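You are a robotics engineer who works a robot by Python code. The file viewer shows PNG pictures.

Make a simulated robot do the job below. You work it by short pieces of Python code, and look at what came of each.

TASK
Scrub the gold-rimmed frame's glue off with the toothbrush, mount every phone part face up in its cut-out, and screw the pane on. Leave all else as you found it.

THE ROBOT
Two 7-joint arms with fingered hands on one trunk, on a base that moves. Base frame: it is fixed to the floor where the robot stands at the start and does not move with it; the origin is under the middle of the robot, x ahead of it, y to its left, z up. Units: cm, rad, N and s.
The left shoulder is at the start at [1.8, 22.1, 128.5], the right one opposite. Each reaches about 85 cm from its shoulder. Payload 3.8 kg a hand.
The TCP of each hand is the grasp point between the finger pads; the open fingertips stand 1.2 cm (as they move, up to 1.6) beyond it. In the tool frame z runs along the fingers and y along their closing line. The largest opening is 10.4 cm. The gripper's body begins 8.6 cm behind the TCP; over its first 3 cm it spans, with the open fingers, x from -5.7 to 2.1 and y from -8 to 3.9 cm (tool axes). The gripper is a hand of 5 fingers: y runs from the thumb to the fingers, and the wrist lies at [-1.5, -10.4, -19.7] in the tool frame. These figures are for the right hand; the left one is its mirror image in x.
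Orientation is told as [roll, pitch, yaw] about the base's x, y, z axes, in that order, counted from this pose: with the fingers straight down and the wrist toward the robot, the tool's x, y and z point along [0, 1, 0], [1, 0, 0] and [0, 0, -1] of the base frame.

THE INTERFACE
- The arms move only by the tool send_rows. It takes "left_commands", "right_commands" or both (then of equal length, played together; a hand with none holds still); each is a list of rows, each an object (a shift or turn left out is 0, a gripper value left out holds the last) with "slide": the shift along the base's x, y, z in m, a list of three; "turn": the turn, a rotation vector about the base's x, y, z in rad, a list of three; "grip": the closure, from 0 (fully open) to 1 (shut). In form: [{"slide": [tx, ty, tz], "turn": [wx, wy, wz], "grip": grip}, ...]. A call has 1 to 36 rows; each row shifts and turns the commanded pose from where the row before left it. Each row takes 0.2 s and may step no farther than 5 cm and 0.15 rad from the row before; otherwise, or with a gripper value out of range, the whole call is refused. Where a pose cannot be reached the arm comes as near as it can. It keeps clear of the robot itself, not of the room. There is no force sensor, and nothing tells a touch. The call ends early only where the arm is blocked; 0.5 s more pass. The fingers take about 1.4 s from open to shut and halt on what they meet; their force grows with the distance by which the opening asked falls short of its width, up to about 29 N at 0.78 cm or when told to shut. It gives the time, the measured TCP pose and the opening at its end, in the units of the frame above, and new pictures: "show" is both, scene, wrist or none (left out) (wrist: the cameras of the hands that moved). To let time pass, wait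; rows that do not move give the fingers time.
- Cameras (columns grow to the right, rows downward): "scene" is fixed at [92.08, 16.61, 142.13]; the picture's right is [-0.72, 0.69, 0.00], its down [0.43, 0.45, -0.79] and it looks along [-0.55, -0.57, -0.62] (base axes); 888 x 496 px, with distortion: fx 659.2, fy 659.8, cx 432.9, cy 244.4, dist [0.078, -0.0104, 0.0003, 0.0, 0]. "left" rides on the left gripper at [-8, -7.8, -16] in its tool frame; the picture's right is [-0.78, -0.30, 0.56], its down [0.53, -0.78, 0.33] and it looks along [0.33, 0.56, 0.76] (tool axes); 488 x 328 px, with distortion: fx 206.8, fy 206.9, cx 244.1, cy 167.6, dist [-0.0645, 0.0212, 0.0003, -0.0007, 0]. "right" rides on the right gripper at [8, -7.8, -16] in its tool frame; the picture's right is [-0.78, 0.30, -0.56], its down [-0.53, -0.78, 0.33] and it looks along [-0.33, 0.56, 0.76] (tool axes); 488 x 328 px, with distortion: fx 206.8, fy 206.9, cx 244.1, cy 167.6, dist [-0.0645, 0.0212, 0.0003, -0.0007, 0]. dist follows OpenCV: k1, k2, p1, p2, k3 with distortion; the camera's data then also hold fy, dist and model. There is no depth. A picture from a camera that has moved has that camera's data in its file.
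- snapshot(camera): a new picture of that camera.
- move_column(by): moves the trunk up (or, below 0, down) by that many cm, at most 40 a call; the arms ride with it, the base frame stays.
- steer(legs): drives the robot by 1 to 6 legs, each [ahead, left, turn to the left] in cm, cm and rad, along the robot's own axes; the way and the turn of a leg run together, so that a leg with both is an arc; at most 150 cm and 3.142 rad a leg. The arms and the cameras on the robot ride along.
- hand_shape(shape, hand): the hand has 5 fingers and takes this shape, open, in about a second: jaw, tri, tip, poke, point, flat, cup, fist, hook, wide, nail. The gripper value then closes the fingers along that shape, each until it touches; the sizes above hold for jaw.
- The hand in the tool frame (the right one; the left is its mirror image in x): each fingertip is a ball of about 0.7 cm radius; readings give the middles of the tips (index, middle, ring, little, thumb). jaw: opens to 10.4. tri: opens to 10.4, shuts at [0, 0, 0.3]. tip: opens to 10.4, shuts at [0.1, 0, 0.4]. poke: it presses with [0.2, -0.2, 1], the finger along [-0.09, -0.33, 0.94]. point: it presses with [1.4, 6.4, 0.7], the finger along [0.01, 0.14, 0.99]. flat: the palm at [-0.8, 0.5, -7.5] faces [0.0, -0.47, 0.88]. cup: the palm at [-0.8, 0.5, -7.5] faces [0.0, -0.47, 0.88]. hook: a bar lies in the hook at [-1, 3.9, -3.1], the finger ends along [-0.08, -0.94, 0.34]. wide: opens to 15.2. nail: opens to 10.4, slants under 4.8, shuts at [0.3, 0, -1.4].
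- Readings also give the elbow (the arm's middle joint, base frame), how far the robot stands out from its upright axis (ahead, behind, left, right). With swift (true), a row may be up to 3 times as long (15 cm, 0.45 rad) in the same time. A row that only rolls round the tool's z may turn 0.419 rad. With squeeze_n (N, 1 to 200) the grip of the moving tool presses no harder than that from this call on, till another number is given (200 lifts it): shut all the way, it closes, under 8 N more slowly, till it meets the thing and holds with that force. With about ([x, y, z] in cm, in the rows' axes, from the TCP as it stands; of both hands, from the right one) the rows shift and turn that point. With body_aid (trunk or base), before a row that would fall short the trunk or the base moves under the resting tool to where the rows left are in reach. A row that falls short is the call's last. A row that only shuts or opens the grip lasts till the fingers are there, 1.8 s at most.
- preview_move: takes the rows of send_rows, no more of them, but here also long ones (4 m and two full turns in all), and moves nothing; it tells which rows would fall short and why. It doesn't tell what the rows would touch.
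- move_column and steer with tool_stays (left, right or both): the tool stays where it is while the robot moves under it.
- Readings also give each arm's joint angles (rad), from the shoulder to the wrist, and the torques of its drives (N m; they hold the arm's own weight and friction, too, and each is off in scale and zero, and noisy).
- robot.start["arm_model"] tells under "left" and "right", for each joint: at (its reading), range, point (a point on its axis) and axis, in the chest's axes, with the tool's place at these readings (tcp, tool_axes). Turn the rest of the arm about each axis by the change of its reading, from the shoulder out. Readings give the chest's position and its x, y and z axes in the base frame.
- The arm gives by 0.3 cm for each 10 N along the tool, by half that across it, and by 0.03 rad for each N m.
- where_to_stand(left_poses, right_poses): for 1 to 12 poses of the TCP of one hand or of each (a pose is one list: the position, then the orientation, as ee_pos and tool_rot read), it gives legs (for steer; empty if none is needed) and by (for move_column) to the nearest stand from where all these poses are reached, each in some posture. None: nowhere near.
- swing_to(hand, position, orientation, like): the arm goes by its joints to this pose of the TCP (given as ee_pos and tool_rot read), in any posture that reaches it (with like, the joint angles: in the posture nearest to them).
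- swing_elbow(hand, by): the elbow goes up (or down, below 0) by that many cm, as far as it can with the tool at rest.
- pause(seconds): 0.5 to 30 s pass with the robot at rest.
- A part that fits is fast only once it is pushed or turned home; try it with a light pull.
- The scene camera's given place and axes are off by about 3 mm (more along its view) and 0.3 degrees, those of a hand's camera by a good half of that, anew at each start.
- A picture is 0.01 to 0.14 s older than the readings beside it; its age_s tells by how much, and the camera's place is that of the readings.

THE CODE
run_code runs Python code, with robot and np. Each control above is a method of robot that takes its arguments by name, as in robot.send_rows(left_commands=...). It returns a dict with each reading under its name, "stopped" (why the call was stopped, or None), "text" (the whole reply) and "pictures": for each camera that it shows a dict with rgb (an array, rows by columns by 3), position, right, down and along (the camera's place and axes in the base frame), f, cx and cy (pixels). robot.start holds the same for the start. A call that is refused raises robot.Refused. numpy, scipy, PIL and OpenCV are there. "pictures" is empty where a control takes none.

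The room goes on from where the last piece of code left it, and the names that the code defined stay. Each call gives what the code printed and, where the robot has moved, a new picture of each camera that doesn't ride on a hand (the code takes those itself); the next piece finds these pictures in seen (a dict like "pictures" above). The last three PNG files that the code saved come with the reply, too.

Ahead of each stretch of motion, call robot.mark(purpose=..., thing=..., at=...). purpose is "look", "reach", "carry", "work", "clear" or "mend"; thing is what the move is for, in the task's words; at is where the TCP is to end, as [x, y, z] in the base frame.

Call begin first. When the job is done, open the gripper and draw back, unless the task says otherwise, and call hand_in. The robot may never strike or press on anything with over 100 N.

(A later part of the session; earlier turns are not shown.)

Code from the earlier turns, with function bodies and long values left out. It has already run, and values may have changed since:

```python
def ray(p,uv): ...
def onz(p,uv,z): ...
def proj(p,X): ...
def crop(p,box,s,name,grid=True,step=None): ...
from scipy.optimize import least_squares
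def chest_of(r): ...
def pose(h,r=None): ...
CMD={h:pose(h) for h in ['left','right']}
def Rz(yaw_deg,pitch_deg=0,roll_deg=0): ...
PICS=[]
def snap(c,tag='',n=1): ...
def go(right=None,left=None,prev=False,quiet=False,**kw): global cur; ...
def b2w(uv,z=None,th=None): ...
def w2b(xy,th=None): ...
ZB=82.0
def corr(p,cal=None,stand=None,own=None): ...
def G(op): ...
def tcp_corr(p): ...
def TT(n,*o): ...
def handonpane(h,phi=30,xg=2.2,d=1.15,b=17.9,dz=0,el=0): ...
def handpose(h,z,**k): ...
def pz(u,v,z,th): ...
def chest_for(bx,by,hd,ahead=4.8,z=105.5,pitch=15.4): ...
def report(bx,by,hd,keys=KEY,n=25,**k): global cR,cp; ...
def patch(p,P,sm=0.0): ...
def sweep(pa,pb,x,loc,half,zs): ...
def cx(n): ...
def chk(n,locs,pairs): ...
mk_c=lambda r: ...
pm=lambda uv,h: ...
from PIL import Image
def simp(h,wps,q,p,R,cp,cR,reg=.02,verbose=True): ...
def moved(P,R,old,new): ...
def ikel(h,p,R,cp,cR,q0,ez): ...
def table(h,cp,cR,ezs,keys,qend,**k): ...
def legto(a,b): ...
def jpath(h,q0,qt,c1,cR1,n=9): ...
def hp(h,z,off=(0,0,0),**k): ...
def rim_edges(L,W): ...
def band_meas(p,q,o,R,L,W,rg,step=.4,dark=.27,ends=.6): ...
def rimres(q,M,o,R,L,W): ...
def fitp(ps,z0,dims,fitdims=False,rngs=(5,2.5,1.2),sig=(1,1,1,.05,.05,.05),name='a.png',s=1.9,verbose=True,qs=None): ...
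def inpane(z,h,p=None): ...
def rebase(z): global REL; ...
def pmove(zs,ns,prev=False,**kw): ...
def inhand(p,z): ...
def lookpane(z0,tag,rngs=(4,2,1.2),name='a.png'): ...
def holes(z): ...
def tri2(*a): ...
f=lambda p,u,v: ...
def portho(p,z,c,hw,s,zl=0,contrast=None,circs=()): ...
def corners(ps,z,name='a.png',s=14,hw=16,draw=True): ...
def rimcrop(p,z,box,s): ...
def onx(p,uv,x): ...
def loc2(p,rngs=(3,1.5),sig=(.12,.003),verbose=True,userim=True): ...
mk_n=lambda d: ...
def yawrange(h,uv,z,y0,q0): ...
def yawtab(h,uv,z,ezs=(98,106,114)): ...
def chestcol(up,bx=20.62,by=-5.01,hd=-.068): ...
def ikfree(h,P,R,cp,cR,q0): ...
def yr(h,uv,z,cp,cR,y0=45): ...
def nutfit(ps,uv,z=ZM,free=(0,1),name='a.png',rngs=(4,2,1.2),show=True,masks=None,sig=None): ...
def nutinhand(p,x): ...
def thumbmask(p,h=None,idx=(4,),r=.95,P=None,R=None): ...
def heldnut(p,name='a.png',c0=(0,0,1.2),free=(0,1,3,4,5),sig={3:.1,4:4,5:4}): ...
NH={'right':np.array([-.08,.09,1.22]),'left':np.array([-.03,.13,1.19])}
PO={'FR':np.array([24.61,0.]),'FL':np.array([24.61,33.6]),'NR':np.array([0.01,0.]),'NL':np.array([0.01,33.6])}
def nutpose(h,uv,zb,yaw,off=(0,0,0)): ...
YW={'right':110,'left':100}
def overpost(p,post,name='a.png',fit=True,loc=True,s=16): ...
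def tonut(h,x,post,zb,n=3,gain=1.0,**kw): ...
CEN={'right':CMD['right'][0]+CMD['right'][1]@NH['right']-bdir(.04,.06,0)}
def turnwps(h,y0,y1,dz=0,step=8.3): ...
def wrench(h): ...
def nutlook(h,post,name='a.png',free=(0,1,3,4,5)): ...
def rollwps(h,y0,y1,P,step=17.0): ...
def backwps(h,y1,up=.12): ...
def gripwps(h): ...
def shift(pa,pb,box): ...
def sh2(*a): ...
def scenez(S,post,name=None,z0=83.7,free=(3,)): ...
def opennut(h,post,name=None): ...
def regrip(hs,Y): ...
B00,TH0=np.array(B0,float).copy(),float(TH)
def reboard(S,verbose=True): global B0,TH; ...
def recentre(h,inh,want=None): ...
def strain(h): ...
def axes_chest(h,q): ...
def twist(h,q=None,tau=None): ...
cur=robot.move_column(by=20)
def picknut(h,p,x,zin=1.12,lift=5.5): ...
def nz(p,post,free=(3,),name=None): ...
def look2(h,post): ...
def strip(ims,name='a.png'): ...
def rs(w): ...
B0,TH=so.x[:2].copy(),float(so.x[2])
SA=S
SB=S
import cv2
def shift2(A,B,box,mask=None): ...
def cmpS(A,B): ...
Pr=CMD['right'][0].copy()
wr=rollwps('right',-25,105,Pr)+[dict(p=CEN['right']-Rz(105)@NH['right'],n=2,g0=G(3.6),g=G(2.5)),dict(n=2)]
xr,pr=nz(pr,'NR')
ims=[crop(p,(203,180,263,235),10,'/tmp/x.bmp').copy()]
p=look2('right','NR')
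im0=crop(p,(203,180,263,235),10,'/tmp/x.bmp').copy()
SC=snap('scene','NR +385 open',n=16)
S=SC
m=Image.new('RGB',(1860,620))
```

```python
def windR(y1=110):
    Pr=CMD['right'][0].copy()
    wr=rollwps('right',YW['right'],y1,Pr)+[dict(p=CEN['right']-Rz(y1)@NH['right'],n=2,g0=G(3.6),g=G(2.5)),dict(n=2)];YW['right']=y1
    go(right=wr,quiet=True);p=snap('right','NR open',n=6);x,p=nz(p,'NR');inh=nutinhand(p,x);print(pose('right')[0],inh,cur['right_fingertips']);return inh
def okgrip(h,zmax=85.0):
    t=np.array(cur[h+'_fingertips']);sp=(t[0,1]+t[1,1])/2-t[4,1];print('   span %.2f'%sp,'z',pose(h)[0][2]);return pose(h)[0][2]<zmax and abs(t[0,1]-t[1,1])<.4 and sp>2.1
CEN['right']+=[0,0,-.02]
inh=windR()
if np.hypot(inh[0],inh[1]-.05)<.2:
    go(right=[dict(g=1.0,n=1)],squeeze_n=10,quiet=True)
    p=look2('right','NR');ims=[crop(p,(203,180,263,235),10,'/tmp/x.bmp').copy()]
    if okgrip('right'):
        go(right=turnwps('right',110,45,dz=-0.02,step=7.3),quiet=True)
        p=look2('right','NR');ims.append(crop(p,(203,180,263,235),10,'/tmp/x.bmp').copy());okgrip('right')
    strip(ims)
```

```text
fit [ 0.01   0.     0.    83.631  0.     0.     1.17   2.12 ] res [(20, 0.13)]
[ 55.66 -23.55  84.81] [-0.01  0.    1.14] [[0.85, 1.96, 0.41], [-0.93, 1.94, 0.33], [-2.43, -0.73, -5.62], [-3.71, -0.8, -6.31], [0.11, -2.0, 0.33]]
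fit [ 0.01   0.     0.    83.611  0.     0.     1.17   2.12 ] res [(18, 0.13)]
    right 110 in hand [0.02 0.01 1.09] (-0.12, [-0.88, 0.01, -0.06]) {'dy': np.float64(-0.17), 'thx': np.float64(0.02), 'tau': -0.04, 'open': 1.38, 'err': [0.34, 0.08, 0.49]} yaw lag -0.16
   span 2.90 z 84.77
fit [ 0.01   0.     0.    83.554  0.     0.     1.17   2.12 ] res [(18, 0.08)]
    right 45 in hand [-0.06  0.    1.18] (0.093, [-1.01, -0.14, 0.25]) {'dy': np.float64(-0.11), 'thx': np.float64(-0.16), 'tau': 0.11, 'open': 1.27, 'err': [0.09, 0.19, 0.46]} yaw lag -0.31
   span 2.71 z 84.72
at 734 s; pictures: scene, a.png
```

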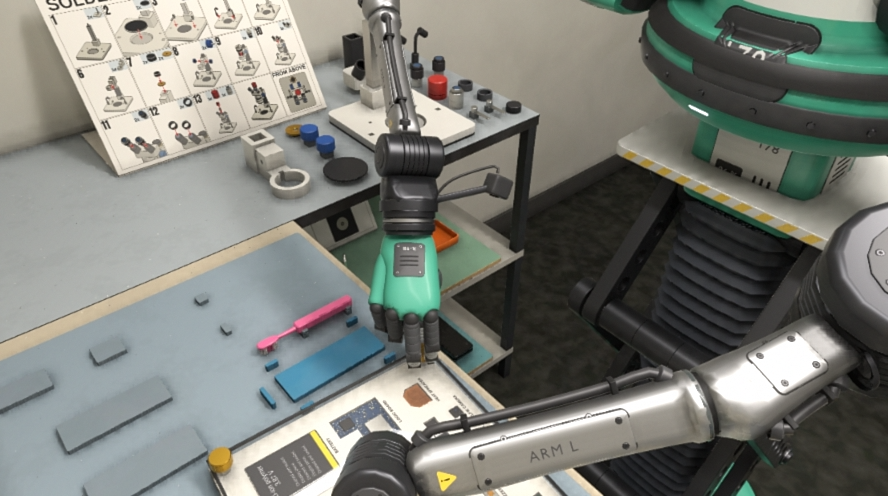

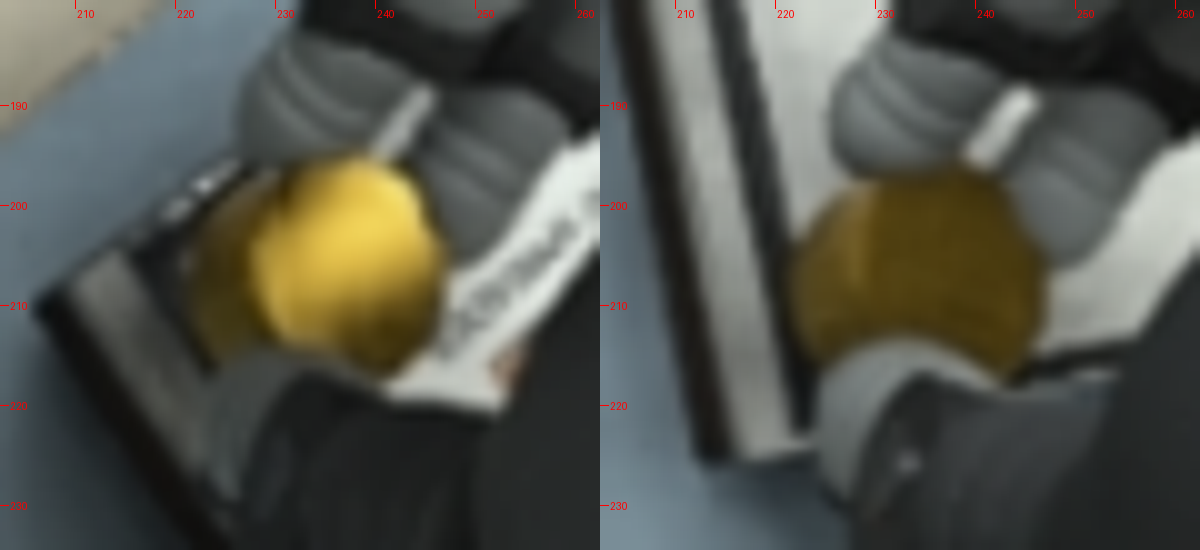

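```python
ims=[]
for y0,y1 in ((45,10),(10,-25)):
    go(right=turnwps('right',y0,y1,dz=0.0,step=7.1),quiet=True)
    p=look2('right','NR');ims.append(crop(p,(203,180,263,235),10,'/tmp/x.bmp').copy())
    if not okgrip('right'): break
strip(ims,'b.png')
```

```text
fit [ 0.01   0.     0.    83.608  0.     0.     1.17   2.12 ] res [(19, 0.07)]
    right 10 in hand [-0.13  0.02  1.22] (-0.034, [-0.75, -0.27, 0.17]) {'dy': np.float64(-0.24), 'thx': np.float64(-0.12), 'tau': -0.03, 'open': 1.16, 'err': [0.27, 0.36, 0.54]} yaw lag -0.20
   span 2.75 z 84.8
fit [ 0.01   0.     0.    83.543  0.     0.     1.17   2.12 ] res [(21, 0.1)]
    right -25 in hand [-0.25  0.07  1.32] (0.134, [-1.22, -0.96, 0.73]) {'dy': np.float64(-0.29), 'thx': np.float64(-0.12), 'tau': 0.01, 'open': 1.25, 'err': [0.24, 0.34, 0.65]} yaw lag -0.04
   span 2.77 z 84.91
at 737 s; pictures: scene, b.png
```

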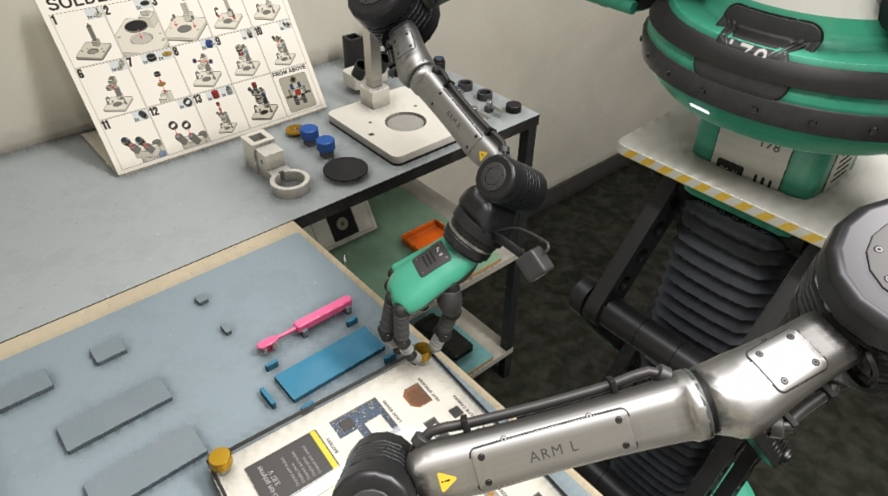

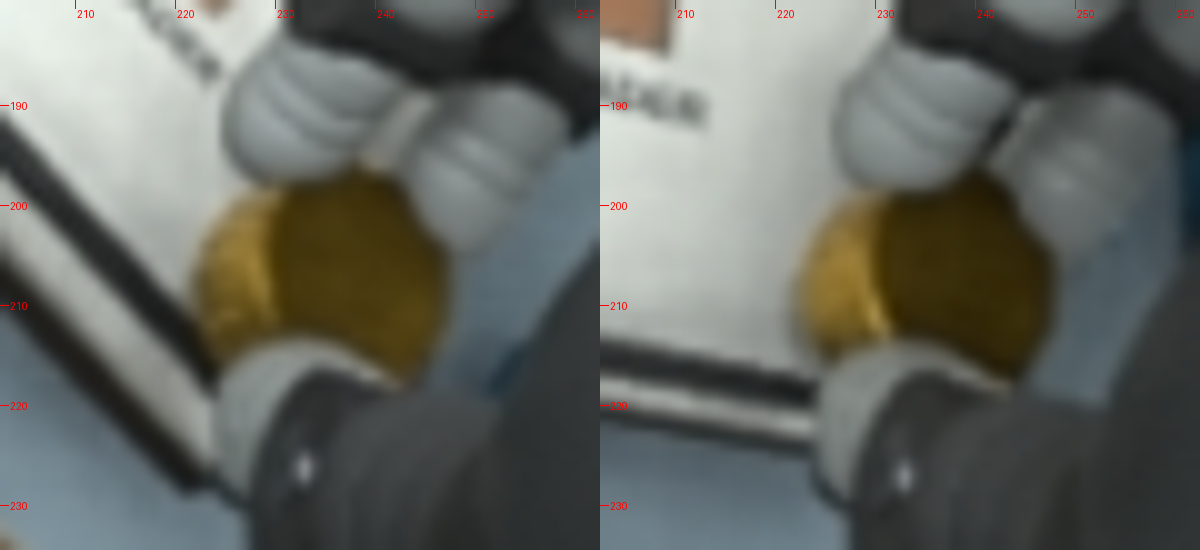

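```python
go(right=[dict(p=CMD['right'][0]+[0,0,.27],n=3,g0=G(1.6),g=G(3.6))])
SD=snap('scene','NR +520 open',n=16);cmpS(SC,SD);cmpS(SA,SD)
S=SD;xs=scenez(S,'NR');xs=scenez(S,'FR')
m=Image.new('RGB',(1860,620));
for k,s_ in enumerate((SB,SC,SD)): m.paste(crop(s_,(402,332,442,372),15,'/tmp/x.bmp'),(620*k,0))
m.save('a.png')
```

```text
right t 739.2 pos [ 55.34 -23.35  85.05] err [0.07 0.24 0.52] rpy [  0.2  -0.2 -25.2] open 3.58 elbow [34.92, -50.23, 113.62] q [0.932, 0.946, -1.63, 2.234, 0.227, -1.504, 1.843] chest [18.92, -5.15, 126.14]
nut top (array([0.078, 0.071]), 3.1) nut mid (array([-0.061, -0.022]), 2.9) nut bottom (array([-0.09 ,  0.071]), 1.4) 
 heat (array([-0.047, -0.015]), 2.0) selfie (array([-0.086, -0.056]), 6.7) FR (array([-0.03 , -0.001]), 2.4) fixed (array([-0.007, -0.009]), 1.2)
nut top (array([0.288, 0.411]), 5.8) nut mid (array([0.233, 0.348]), 7.3) nut bottom (array([-0.178,  0.345]), 3.1) 
 heat (array([-0.125, -0.006]), 3.2) selfie (array([-0.166, -0.06 ]), 56.1) FR (array([-0.093,  0.033]), 3.5) fixed (array([-0.032, -0.001]), 1.3)
loc scene 123 19 res 0.09 0.41 [-0.04 -0.01 -0.02] [-0.    0.   -0.01]
fit [ 0.01  0.    0.   83.54  0.    0.    1.17  2.12] res [(22, 0.11)]
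loc scene 123 19 res 0.09 0.41 [-0.04 -0.01 -0.02] [-0.    0.   -0.01]
fit [24.61  0.    0.   83.53  0.    0.    1.17  2.12] res [(36, 0.1)]
at 739 s; pictures: scene, a.png
```

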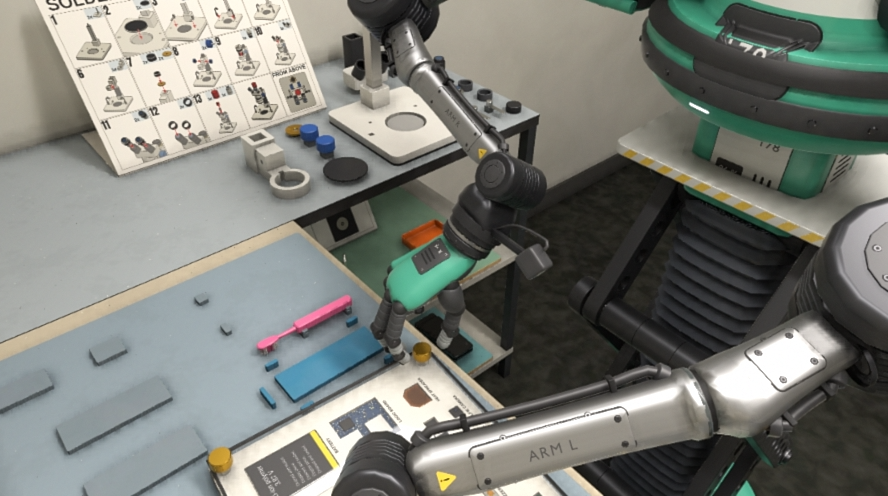

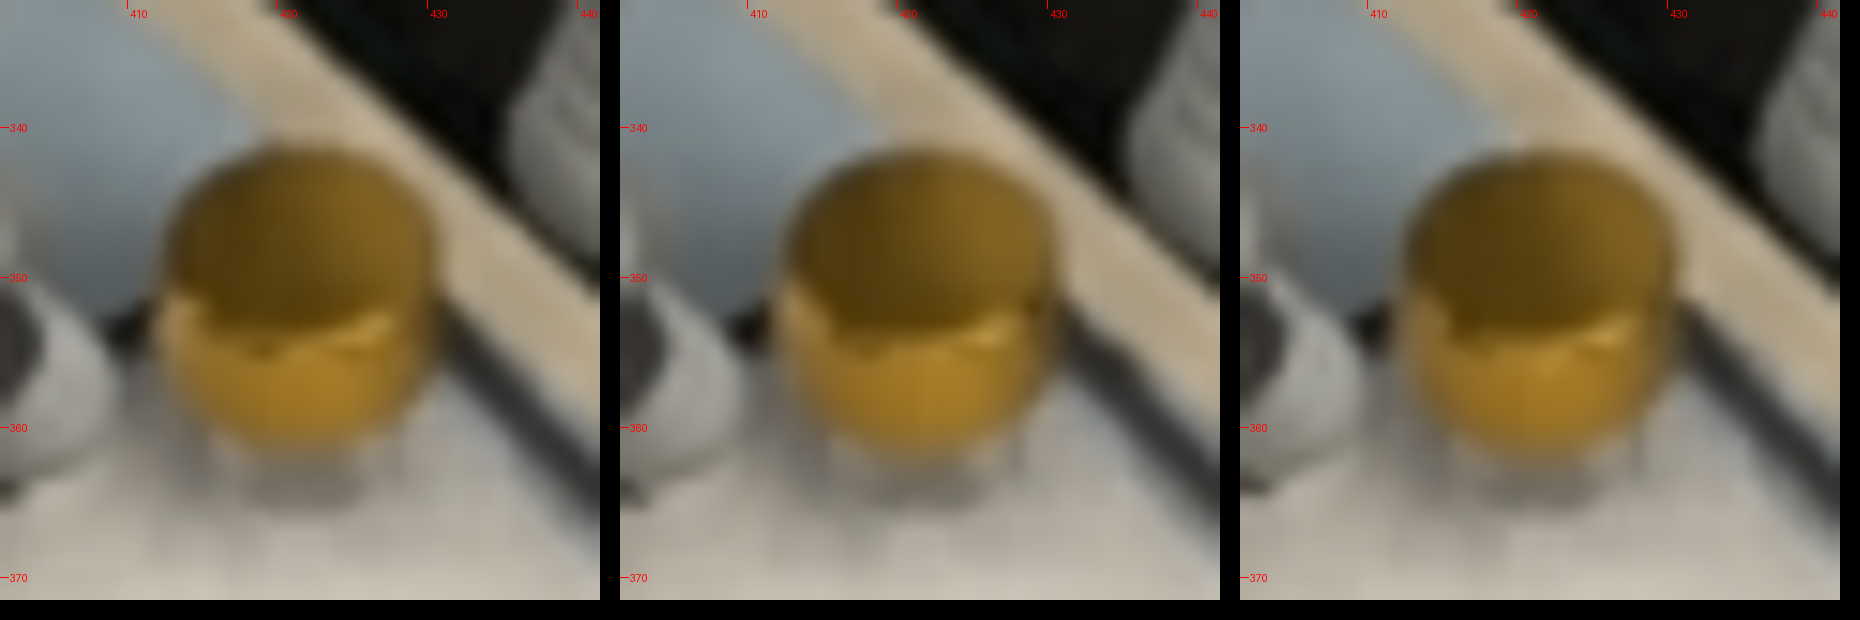

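```python
S=SD;b0,th0=B0.copy(),TH;reboard(S);print(B0-b0,np.degrees(TH-th0))
P0=CMD['right'][0].copy()
hF=nutpose('right',PO['FR'],83.54,68,off=(-.2,-.15,1.2))
P1=P0+[0,0,2.5]
wr=[dict(p=P1,n=2)]+[dict(p=P1+(hF['p']+[0,0,1.3]-P1)*s+[0,0,.8*np.sin(np.pi*s)],R=Rz(-25+93*s),n=3) for s in (.25,.5,.75,1)]+[dict(p=hF['p'],n=2)]
pl=snap('left','FL hover',n=8);xl,pl=nz(pl,'FL');inh=nutinhand(pl,np.r_[PO['FL'],0,83.55,0,0,1.17,2.12]);print(inh)
P1l=CMD['left'][0].copy();dL=CMD['left'][1]@(inh-[-.02,.08,1.2])
wl=[dict(p=P1l+dL*[1,1,.5],n=2),dict(p=P1l+dL,n=3,g0=G(3.6),g=G(2.5))]
q,_=simp('right',wr+[dict(p=b2w(PO['FR'],84.3),R=Rz(68))],np.array(cur['right_joint angles']),*CMD['right'],*chest_of(cur))
r=go(right=wr,left=wl,prev=True)
```

```text
board 124 21 res 0.10 shift [-0.91 -0.24] turn deg -4.15
[ 0.006 -0.011] 0.010669397058997667
fit [24.61  33.6    0.    83.553  0.     0.     1.17   2.12 ] res [(16, 0.18)]
[-0.15  0.12  2.59]
right [-0.3 -0.2] 87.0 [ 0.96  0.97 -1.61  2.28  0.27 -1.53  1.82] e 0.00 margin 0.23 elbow [ 35. -51. 114.] wrist [-11.   1.] 107
right [ 5.9 -0.2] 87.6 [ 1.08  1.05 -1.61  2.14  0.41 -1.1   1.37] e 0.00 margin 0.27 elbow [ 34. -52. 117.] wrist [-4. -3.] 107
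right [12.1 -0.2] 87.9 [ 1.23  1.02 -1.66  1.88  0.8  -0.7   0.74] e 0.00 margin 0.44 elbow [ 36. -52. 119.] wrist [ 4. -7.] 108
right [18.2 -0.2] 87.7 [ 1.24  0.86 -1.58  1.47  1.56 -0.63 -0.34] e 0.00 margin 0.75 elbow [ 40. -49. 118.] wrist [13. -9.] 107
right [24.4 -0.2] 87.2 [ 1.21  0.49 -1.36  0.75  1.95 -1.03 -1.25] e 0.00 margin 0.72 elbow [ 46. -40. 116.] wrist [ 23. -11.] 107
right [24.4 -0.2] 85.9 [ 1.19  0.46 -1.35  0.7   1.95 -1.03 -1.29] e 0.00 margin 0.66 elbow [ 46. -40. 115.] wrist [ 23. -11.] 106
right [24.6  0. ] 84.3 [ 1.17  0.4  -1.34  0.59  1.97 -1.03 -1.35] e 0.00 margin 0.56 elbow [ 46. -38. 115.] wrist [ 24. -10.] 104
preview 16 every row is in reach
left fingertips at the last pose, as now bent (base frame): [[86.6, 8.2, 84.4], [85.0, 9.0, 84.3], [82.2, 6.8, 90.2], [81.2, 7.1, 90.8], [83.7, 4.0, 84.5]]
right fingertips at the last pose, as now bent (base frame): [[80.1, -24.3, 86.0], [81.8, -25.0, 86.0], [82.0, -28.6, 92.0], [83.1, -29.2, 92.6], [79.0, -29.4, 86.1]]
at 739 s; pictures: scene
```

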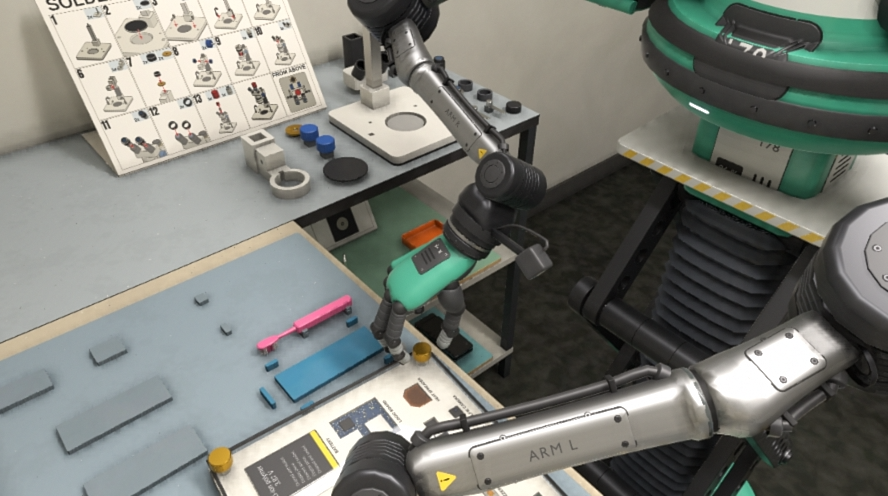

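```python
robot.mark(purpose='reach',thing='cap nuts on the two far posts',at=[float(v) for v in np.round(hF['p'],1)])
go(right=wr,left=wl);YW['right']=68
CEN['left']=CMD['left'][0]+CMD['left'][1]@NH['left']
pl=snap('left','FL open',n=16);xl,pl=nz(pl,'FL',name='a.png');print(nutinhand(pl,xl),pl['own'],cur['left_fingertips']);LA=pl
pr=snap('right','FR hover',n=8);xr,pr=nz(pr,'FR',name='b.png');print(nutinhand(pr,xr),pr['own'])
```

```text
right t 743.1 pos [ 79.96 -27.1   86.33] err [0.23 0.04 0.44] rpy [ 0.3 -0.5 67.8] open 3.59 elbow [45.77, -39.46, 116.07] q [1.216, 0.464, -1.414, 0.691, 2.021, -1.021, -1.3] chest [18.92, -5.13, 126.22]
left t 743.1 pos [84.74  6.25 84.64] err [-0.07  0.15  0.23] rpy [-0.3  0.3 65.1] open 2.45 elbow [51.18, 12.01, 114.58] q [1.203, 0.007, -1.417, 0.494, 0.597, -1.415, 1.859] chest [18.92, -5.13, 126.22]
fit [24.61  33.6    0.    83.539  0.     0.     1.17   2.12 ] res [(26, 0.14)]
[0.02 0.08 1.23] [-0.011  0.057  0.007  0.     0.    -0.   ] [[-0.84, 2.02, 0.3], [0.9, 1.87, 0.42], [2.53, -0.64, -5.59], [3.71, -0.78, -6.2], [-0.04, -2.12, 0.24]]
fit [24.61   0.     0.    83.527  0.     0.     1.17   2.12 ] res [(27, 0.1)]
[-0.03 -0.04  2.88] [-0.127  0.056 -0.108  0.001 -0.    -0.001]
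at 743 s; pictures: scene, a.png, b.png
```

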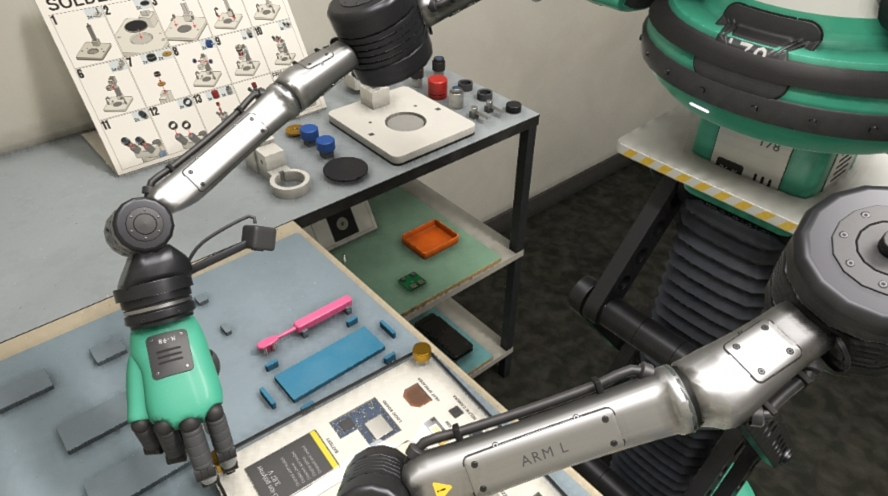

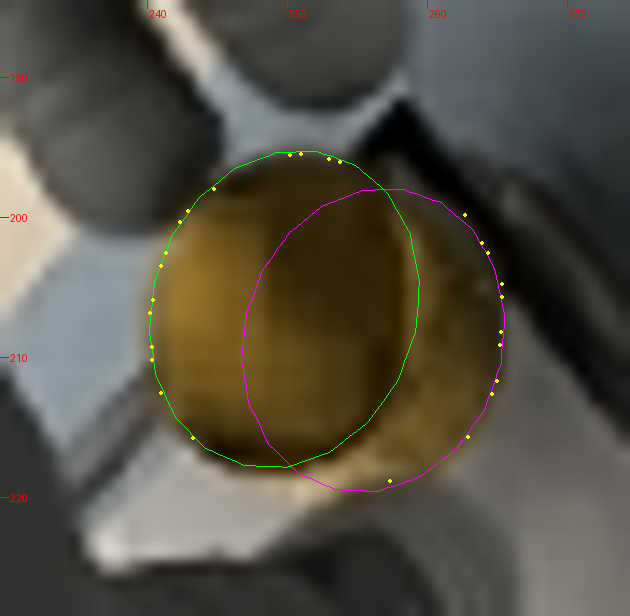

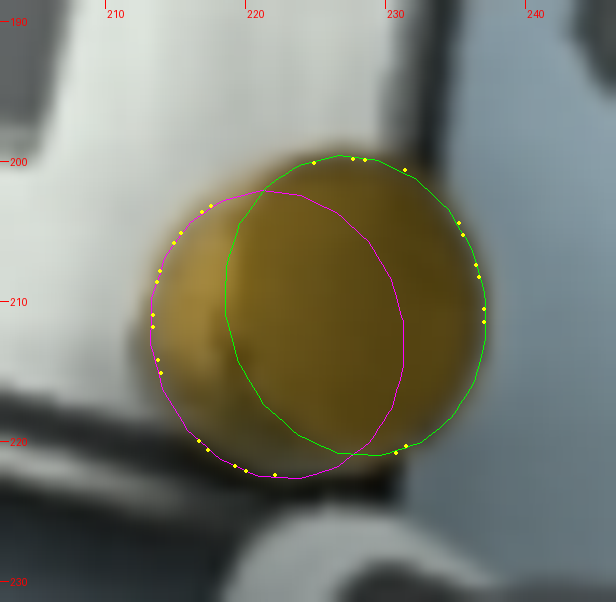

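```python
robot.mark(purpose='work',thing='cap nut on the far left post',at=[float(v) for v in np.round(CMD['left'][0],1)])
go(left=[dict(g=1.0,n=1)],squeeze_n=10,quiet=True)
p=look2('left','FL');ims=[crop(p,(225,180,285,235),10,'/tmp/x.bmp').copy()];print(cur['left_fingertips'])
if okgrip('left'):
    go(left=turnwps('left',65,25,dz=-0.02,step=6.7),quiet=True)
    p=look2('left','FL');ims.append(crop(p,(225,180,285,235),10,'/tmp/x.bmp').copy());okgrip('left');print(cur['left_fingertips'])
strip(ims)
```

```text
fit [24.61  33.6    0.    83.542  0.     0.     1.17   2.12 ] res [(13, 0.09)]
    left 65 in hand [0.02 0.07 1.22] (0.136, [-0.52, -0.15, 0.18]) {'dy': np.float64(-0.22), 'thx': np.float64(-0.11), 'tau': -0.05, 'open': 1.38, 'err': [-0.07, 0.14, 0.23]} yaw lag 0.09
[[-0.93, 1.07, 0.45], [0.93, 1.29, 0.39], [2.5, -0.71, -5.85], [3.58, -0.8, -6.35], [-0.11, -1.42, 0.19]]
   span 2.60 z 84.64
fit [24.61  33.6    0.    83.544  0.     0.     1.17   2.12 ] res [(11, 0.13)]
    left 25 in hand [-0.26  0.09  1.25] (0.093, [-0.5, -0.74, 0.45]) {'dy': np.float64(0.36), 'thx': np.float64(-0.06), 'tau': 0.09, 'open': 0.94, 'err': [-0.07, 0.25, 0.27]} yaw lag 0.04
   span 2.24 z 84.66
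[[-0.89, 1.2, 0.44], [0.87, 0.84, 0.19], [2.58, -0.37, -6.64], [3.7, -0.52, -7.04], [-0.06, -1.22, 0.29]]
at 746 s; pictures: scene, a.png
```

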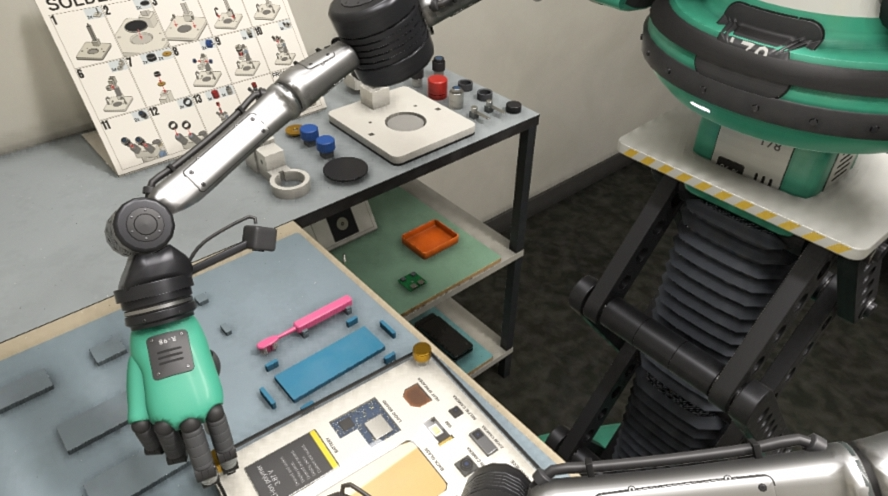

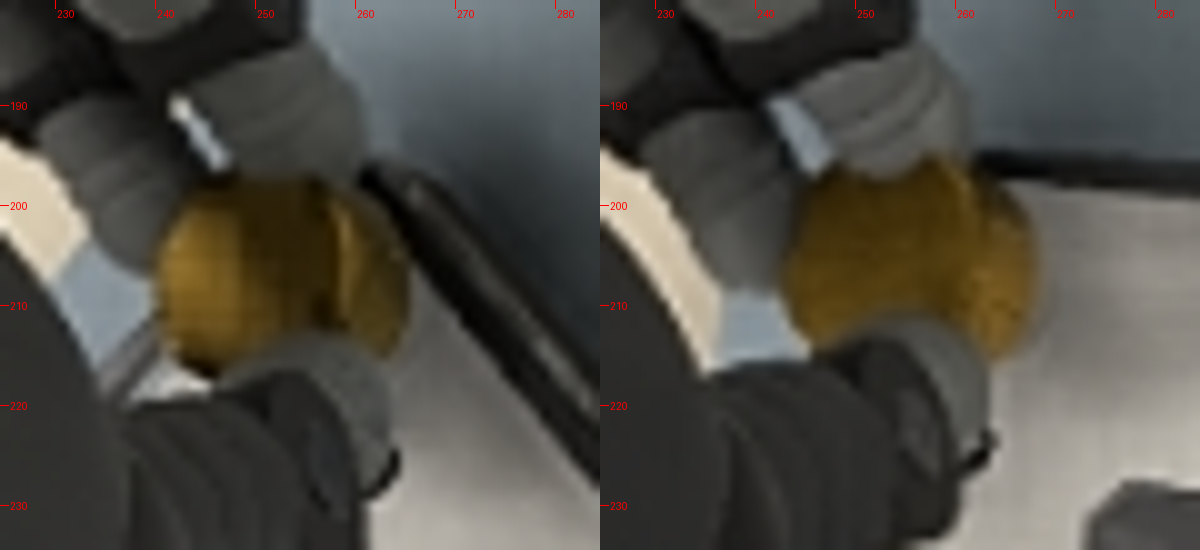

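```python
q=corr(pr)
for k in ('FL','NL'):
    uv=proj(q,b2w(PO[k],84.1));print(k,uv,proj(q,b2w(PO[k],83.6))-proj(q,b2w(PO[k],84.6)))
RA=pr
Image.fromarray(pr['rgb']).resize((1464,984),Image.BICUBIC).save('a.png')
```

```text
FL [251.488  28.793] [-3.19   4.562]
NL [ 94.202 -94.297] [ 0.864 11.787]
at 746 s; pictures: a.png
```

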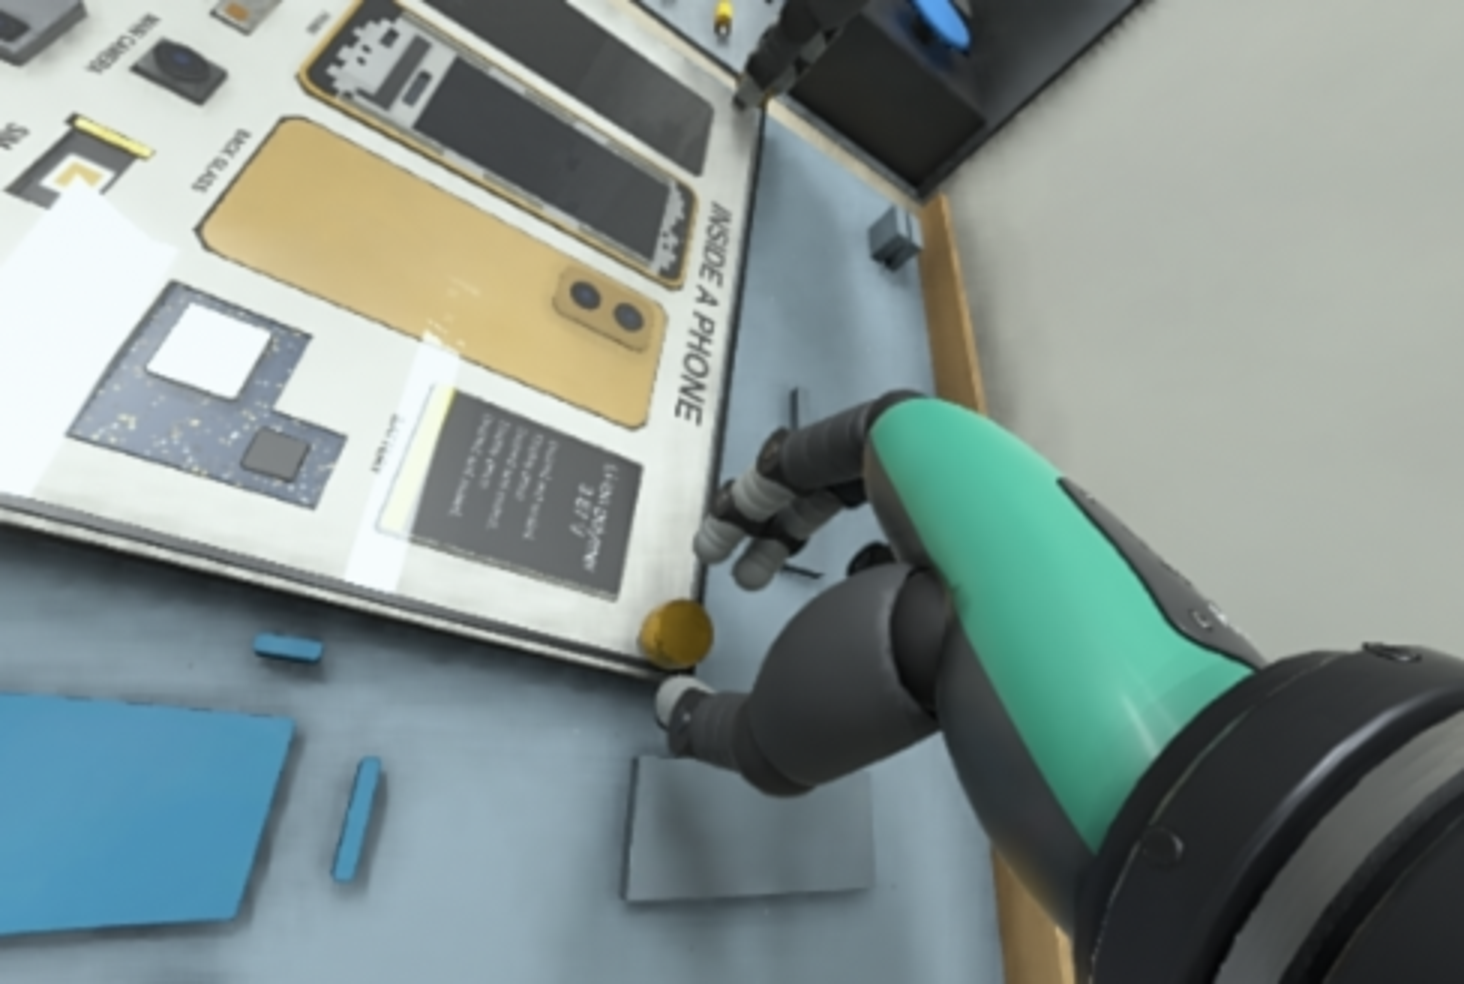

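```python
from scipy.ndimage import map_coordinates, gaussian_filter, binary_dilation
def getpose_for(p):
    return p
def pairz(A,B,post,name=None,verbose=True):
    # A,B: dicts with 'own' and 'brd'=(B0,TH) valid at their time
    global B0,TH
    keepB=(B0.copy(),TH)
    def toB(Pb_uv,z,P,own=None):
        global B0,TH
        B0,TH=P['brd'][0].copy(),P['brd'][1];return proj(corr(P,own=own),b2w(Pb_uv,z))
    B0,TH=A['brd'][0].copy(),A['brd'][1];qa=corr(A)
    H,W=A['rgb'].shape[:2];yy,xx=np.mgrid[0:H,0:W];uv=np.c_[xx.ravel(),yy.ravel()].astype(float)
    Xb=w2b(onz(qa,uv,ZB));Xn=w2b(onz(qa,uv,84.15))
    hm=HANDM[A['cam']].ravel()
    Xp=w2b(onz(qa,uv,83.5))
    sel=(Xb[:,0]>.3)&(Xb[:,0]<24.3)&(Xb[:,1]>.3)&(Xb[:,1]<33.3)&(Xp[:,0]>-.3)&(Xp[:,0]<24.9)&(Xp[:,1]>-.3)&(Xp[:,1]<33.9)&~hm&(ray(qa,uv)[:,2]<-.2)&(uv[:,0]>3)&(uv[:,0]<W-4)&(uv[:,1]>3)&(uv[:,1]<H-4)
    for k in PO: sel&=np.linalg.norm(Xn-PO[k],axis=1)>2.2
    ga=gaussian_filter(A['rgb'].astype(float).mean(2),.8);gb=gaussian_filter(B['rgb'].astype(float).mean(2),.8)
    hp=lambda g:g-gaussian_filter(g,4);ga,gb=hp(ga),hp(gb)
    gr=np.hypot(*np.gradient(ga)).ravel();sel&=gr>3
    idx=np.where(sel)[0][::2];a=ga.ravel()[idx]
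    def res(w):
        u=toB(Xb[idx],ZB,B,w[:6]);return np.r_[(map_coordinates(gb,[u[:,1],u[:,0]],order=3,prefilter=False)*w[6]-a0)/3,(w[:6]-B['own'])/([.1]*3+[.003]*3)]
    a0=map_coordinates(ga,[uv[idx,1],uv[idx,0]],order=3,prefilter=False)
    so=least_squares(res,np.r_[B['own'],1],loss='cauchy',x_scale=[.05]*3+[.002]*3+[.05],diff_step=None);own=so.x[:6]
    B0,TH=A['brd'][0].copy(),A['brd'][1]
    t=np.linspace(0,2*np.pi,40);C=np.c_[np.cos(t),np.sin(t)]*1.06
    hull=cv2.convexHull(np.r_[proj(qa,b2w(PO[post]+C,83.55)),proj(qa,b2w(PO[post]+C,84.72))].astype(np.float32))
    m=np.zeros((H,W),np.uint8);cv2.fillConvexPoly(m,np.round(hull*16).astype(np.int32),1,shift=4);m=binary_dilation(m,iterations=1)
    tips=A['tcp'];tm=np.zeros((H,W),bool)
    for P_ in (A,B):
        Pq=corr(P_);Pt,Rt=tcp_corr(P_)
        for k in (0,1,4):
            c=Pt+Rt@P_['tips'][k];u=proj(Pq,c);r=.85*P_['f']/((c-Pq['position'])@Pq['along']);tm|=np.hypot(xx-u[0],yy-u[1])<r+(1 if k<4 else 2)
    ii=np.where((m&~tm).ravel())[0]
    fa=[gaussian_filter(A['rgb'][...,c].astype(float),.7) for c in range(3)];fb=[gaussian_filter(B['rgb'][...,c].astype(float),.7) for c in range(3)]
    av=np.stack([f.ravel()[ii] for f in fa],1)
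    dzv=toB(PO[post],84.15,A)-toB(PO[post],85.15,A);e=dzv/np.linalg.norm(dzv);n=np.array([-e[1],e[0]])
    u0=toB(Xn[ii],84.15,B,own)
    def r2(w):
        u=u0+w[0]*e+w[1]*n;b=np.stack([map_coordinates(f,[u[:,1],u[:,0]],order=3) for f in fb],1);return (b*w[2]+w[3]-av).ravel()
    s2=least_squares(r2,[0,0,1,0],loss='soft_l1',f_scale=3,x_scale=[.1,.1,.02,2])
    B0,TH=keepB
    k=np.linalg.norm(dzv)
    if verbose: print('drop %.3f cm  cross %.3f  (px/cm %.1f, n %d/%d, rms %.1f, board rms %.2f, cam moved %s)'%(s2.x[0]/k,s2.x[1]/k,k,len(ii),len(idx),np.std(s2.fun),np.median(np.abs(so.fun)),np.round(own[:3]-B['own'][:3],2)))
    return s2.x[0]/k
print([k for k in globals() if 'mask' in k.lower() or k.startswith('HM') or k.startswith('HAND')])
print([(i,p['tag'],p['t']) for i,p in enumerate(PICS) if i>414 and p['cam']=='left' and ('open' in p['tag'])])
print([(i,p['t']) for i,p in enumerate(PICS) if i>414 and p['cam']=='scene'])
```

```text
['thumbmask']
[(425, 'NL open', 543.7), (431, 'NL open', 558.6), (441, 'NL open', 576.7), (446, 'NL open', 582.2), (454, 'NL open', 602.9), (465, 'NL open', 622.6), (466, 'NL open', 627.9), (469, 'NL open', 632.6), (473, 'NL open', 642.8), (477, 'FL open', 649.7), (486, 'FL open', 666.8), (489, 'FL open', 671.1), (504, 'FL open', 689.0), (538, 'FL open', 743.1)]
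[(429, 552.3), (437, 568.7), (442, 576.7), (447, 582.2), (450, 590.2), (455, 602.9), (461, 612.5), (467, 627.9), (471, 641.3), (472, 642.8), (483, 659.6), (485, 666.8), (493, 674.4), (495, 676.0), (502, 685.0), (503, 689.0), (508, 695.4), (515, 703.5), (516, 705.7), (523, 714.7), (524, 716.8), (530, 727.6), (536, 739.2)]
at 746 s; pictures: none, as the robot has not moved
```

```python
hm=np.zeros((328,488),np.uint8);cv2.fillPoly(hm,[np.array([(0,200),(50,205),(125,145),(160,122),(205,122),(255,155),(272,190),(274,250),(240,268),(200,272),(170,262),(140,285),(140,328),(0,328)])],1)
HANDM={'left':hm>0,'right':(hm>0)[:,::-1]}
def brdat(t):
    if t<=633: s,a=(-.53,-.1),-1.45
    elif t<=672: s,a=(-.56,-.06),-.88
    elif t<=690: s,a=(-.21,-.22),-.43
    else: s,a=(-.91,-.24),-4.15
    return (B00+np.array(s),TH0+np.radians(a))
def prep(i,brd=None):
    global B0,TH
    kb=(B0.copy(),TH);p=dict(PICS[i]);p['brd']=brd or brdat(p['t']);B0,TH=p['brd'][0].copy(),p['brd'][1];p['own']=np.zeros(6);loc2(p,userim=False,verbose=False);B0,TH=kb;return p
PP={i:prep(i) for i in (425,431,446,454,466,469,477,486,489,504,538)}
for a,b,post,txt in ((425,431,'NL','260 -> .072'),(431,446,'NL','145 -> .040'),(446,454,'NL','0'),(454,466,'NL','270 -> .075'),(454,469,'NL','270'),(466,469,'NL','0'),(477,486,'FL','133 -> .037'),(477,489,'FL','133'),(486,489,'FL','0'),(486,504,'FL','133'),(489,504,'FL','133'),(504,538,'FL','0'),(486,538,'FL','133'),(477,538,'FL','266 -> .074')):
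    print(post,a,b,txt,end=': ');pairz(PP[a],PP[b],post)
```

```text
NL 425 431 260 -> .072: drop 0.077 cm  cross -0.015  (px/cm 6.0, n 395/11541, rms 5.1, board rms 0.27, cam moved [-0.   -0.01  0.01])
NL 431 446 145 -> .040: drop 0.058 cm  cross 0.013  (px/cm 6.0, n 392/11678, rms 3.1, board rms 0.33, cam moved [-0.    0.01 -0.01])
NL 446 454 0: drop -0.020 cm  cross -0.005  (px/cm 6.0, n 526/11827, rms 4.6, board rms 0.26, cam moved [ 0.   -0.    0.01])
NL 454 466 270 -> .075: drop 0.072 cm  cross -0.009  (px/cm 6.1, n 533/11707, rms 5.3, board rms 0.27, cam moved [ 0.    0.   -0.01])
NL 454 469 270: drop 0.049 cm  cross -0.034  (px/cm 6.1, n 470/11707, rms 5.7, board rms 0.27, cam moved [ 0.    0.   -0.01])
NL 466 469 0: drop -0.022 cm  cross -0.020  (px/cm 6.0, n 461/11806, rms 3.7, board rms 0.19, cam moved [-0. -0.  0.])
FL 477 486 133 -> .037: drop 0.086 cm  cross 0.050  (px/cm 6.1, n 477/2116, rms 5.3, board rms 0.39, cam moved [-0.02 -0.01 -0.06])
FL 477 489 133: drop 0.036 cm  cross 0.064  (px/cm 6.1, n 474/2116, rms 5.9, board rms 0.31, cam moved [-0.03 -0.03 -0.02])
FL 486 489 0: drop -0.068 cm  cross -0.035  (px/cm 6.0, n 523/2136, rms 6.4, board rms 0.45, cam moved [-0.   -0.01  0.04])
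FL 486 504 133: drop 0.009 cm  cross -0.069  (px/cm 6.0, n 523/2136, rms 11.2, board rms 0.69, cam moved [ 0.03  0.07 -0.05])
FL 489 504 133: drop 0.008 cm  cross -0.130  (px/cm 6.0, n 498/2148, rms 12.7, board rms 0.62, cam moved [ 0.05  0.1  -0.04])
FL 504 538 0: drop -0.025 cm  cross 0.035  (px/cm 6.1, n 493/2035, rms 14.3, board rms 0.78, cam moved [-0.01 -0.02  0.01])
FL 486 538 133: drop 0.008 cm  cross -0.015  (px/cm 6.0, n 509/2136, rms 12.4, board rms 0.85, cam moved [ 0.    0.01 -0.  ])
FL 477 538 266 -> .074: drop 0.063 cm  cross 0.008  (px/cm 6.1, n 477/2116, rms 10.0, board rms 0.78, cam moved [-0.    0.01 -0.02])
at 746 s; pictures: none, as the robot has not moved
```

```python
p441=prep(441);p473=prep(473);pairz(p441,p473,'NL')
inh=nutinhand(RA,np.r_[PO['FR'],0,83.54,0,0,1.17,2.12]);P1=CMD['right'][0].copy();dR=CMD['right'][1]@(inh-[0,.05,1.2])
CEN['left']=CEN['left']+[0,0,.08]
go(left=[dict(p=CEN['left']-Rz(25)@NH['left'],n=3,g0=G(1.2),g=G(2.6)),dict(n=3)],right=[dict(p=P1+dR*[1,1,.5],n=2),dict(p=P1+dR,n=3,g0=G(3.6),g=G(2.5))])
CEN['right']=CMD['right'][0]+CMD['right'][1]@NH['right']
pl=snap('left','FL open',n=12);xl,pl=nz(pl,'FL',name='a.png');print(nutinhand(pl,xl),pl['own'],cur['left_fingertips'])
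pr=snap('right','FR open',n=12);xr,pr=nz(pr,'FR',name='b.png');print(nutinhand(pr,xr),pr['own'],cur['right_fingertips'])
SE=snap('scene','FR before',n=16)
```

```text
drop 0.093 cm  cross 0.016  (px/cm 6.0, n 574/1278, rms 11.8, board rms 0.63, cam moved [ 0.02  0.03 -0.02])
right t 747.7 pos [ 80.   -27.02  84.79] err [0.28 0.22 0.56] rpy [ 0.3 -0.5 67.8] open 2.52 elbow [46.41, -38.25, 115.2] q [1.192, 0.417, -1.395, 0.604, 2.026, -1.023, -1.358] chest [18.94, -4.95, 126.13]
left t 747.7 pos [84.79  6.29 84.75] err [0.01 0.15 0.28] rpy [-0.3  0.2 25.2] open 2.73 elbow [50.56, 23.7, 114.19] q [1.168, 0.4, -1.491, 1.087, 0.583, -1.141, 1.463] chest [18.94, -4.95, 126.13]
fit [24.61  33.6    0.    83.504  0.     0.     1.17   2.12 ] res [(24, 0.14)]
[-0.09  0.13  1.37] [-0.17   0.165  0.149  0.     0.     0.001] [[-0.79, 2.05, 0.42], [0.91, 2.11, 0.37], [2.49, -0.64, -5.59], [3.61, -0.88, -6.2], [0.05, -2.07, 0.24]]
fit [24.61   0.     0.    83.565  0.     0.     1.17   2.12 ] res [(31, 0.09)]
[ 0.01 -0.05  1.26] [ 0.017  0.105 -0.03  -0.    -0.001  0.004] [[0.86, 1.91, 0.38], [-0.99, 1.84, 0.41], [-2.48, -0.61, -5.59], [-3.57, -0.93, -6.24], [0.05, -2.1, 0.32]]
at 748 s; pictures: scene, a.png, b.png
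```

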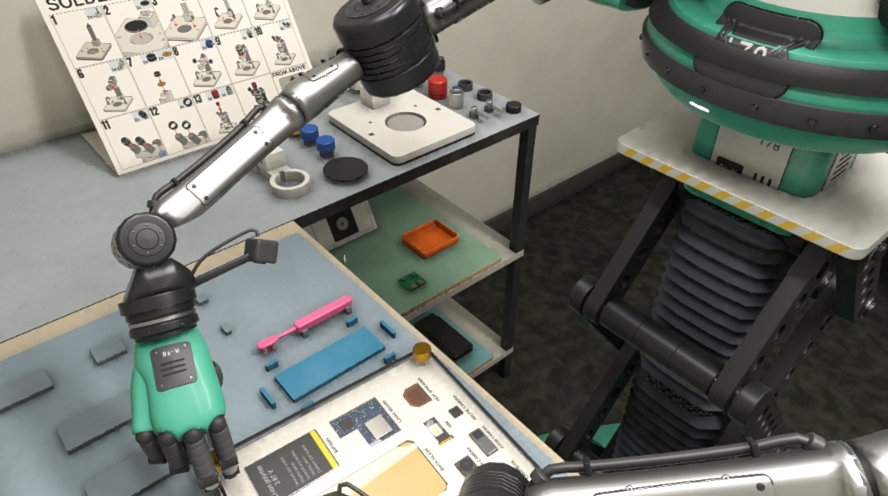

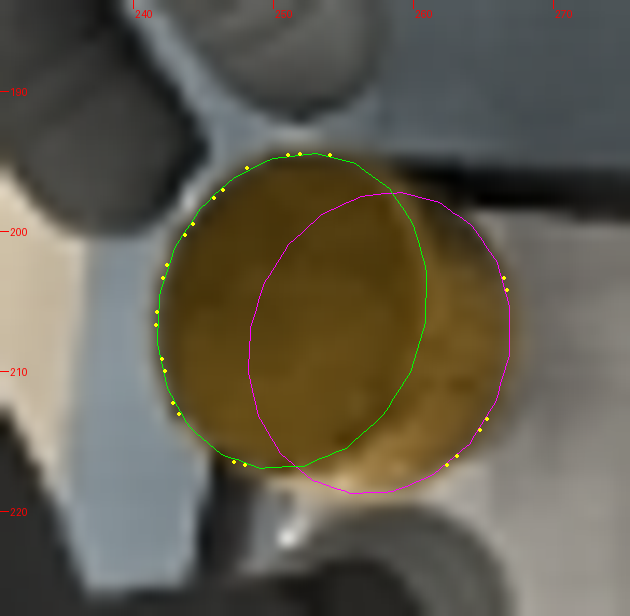

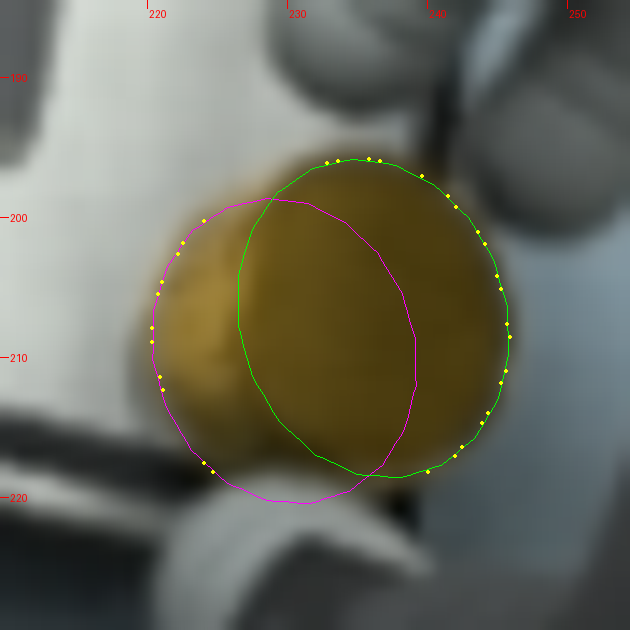

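```python
CEN['right']=CEN['right']+CMD['right'][1]@np.array([0,-.07,.1])
CEN['left']=CEN['left']+CMD['left'][1]@np.array([-.06,.03,.1])
robot.mark(purpose='work',thing='cap nut on the far right post',at=[float(v) for v in np.round(CEN['right']+[0,0,1.15],1)])
go(right=[dict(p=CEN['right']-Rz(68)@NH['right'],n=2)],left=[dict(p=CEN['left']-Rz(25)@NH['left'],n=2)],quiet=True)
go(right=[dict(g=1.0,n=1)],squeeze_n=10,quiet=True)
p=look2('right','FR');ims=[crop(p,(203,180,263,235),10,'/tmp/x.bmp').copy()];print(cur['right_fingertips'])
if okgrip('right'):
    go(right=turnwps('right',68,30,dz=0,step=6.4),quiet=True)
    p=look2('right','FR');ims.append(crop(p,(203,180,263,235),10,'/tmp/x.bmp').copy());okgrip('right');print(cur['right_fingertips'])
strip(ims)
```

```text
fit [24.61   0.     0.    83.542  0.     0.     1.17   2.12 ] res [(19, 0.12)]
    right 68 in hand [-0.01 -0.02  1.17] (-0.092, [-0.38, 0.11, -0.12]) {'dy': np.float64(-0.27), 'thx': np.float64(-0.02), 'tau': -0.03, 'open': 1.18, 'err': [0.27, 0.31, 0.54]} yaw lag -0.22
[[0.87, 0.96, 0.43], [-0.81, 1.23, 0.36], [-2.42, -0.73, -5.7], [-3.6, -0.79, -6.39], [-0.02, -1.38, 0.27]]
   span 2.47 z 84.67
fit [24.61   0.     0.    83.496  0.     0.     1.17   2.12 ] res [(8, 0.11)]
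    right 30 in hand [ 0.2  -0.05  1.17] (-0.069, [-0.57, 0.56, -0.32]) {'dy': np.float64(0.21), 'thx': np.float64(-0.1), 'tau': 0.08, 'open': 0.83, 'err': [0.43, 0.09, 0.63]} yaw lag -0.38
   span 2.25 z 84.76
[[0.86, 1.15, 0.43], [-0.93, 0.94, 0.31], [-2.51, -0.48, -6.59], [-3.71, -0.62, -7.08], [-0.1, -1.21, 0.31]]
at 751 s; pictures: scene, a.png
```

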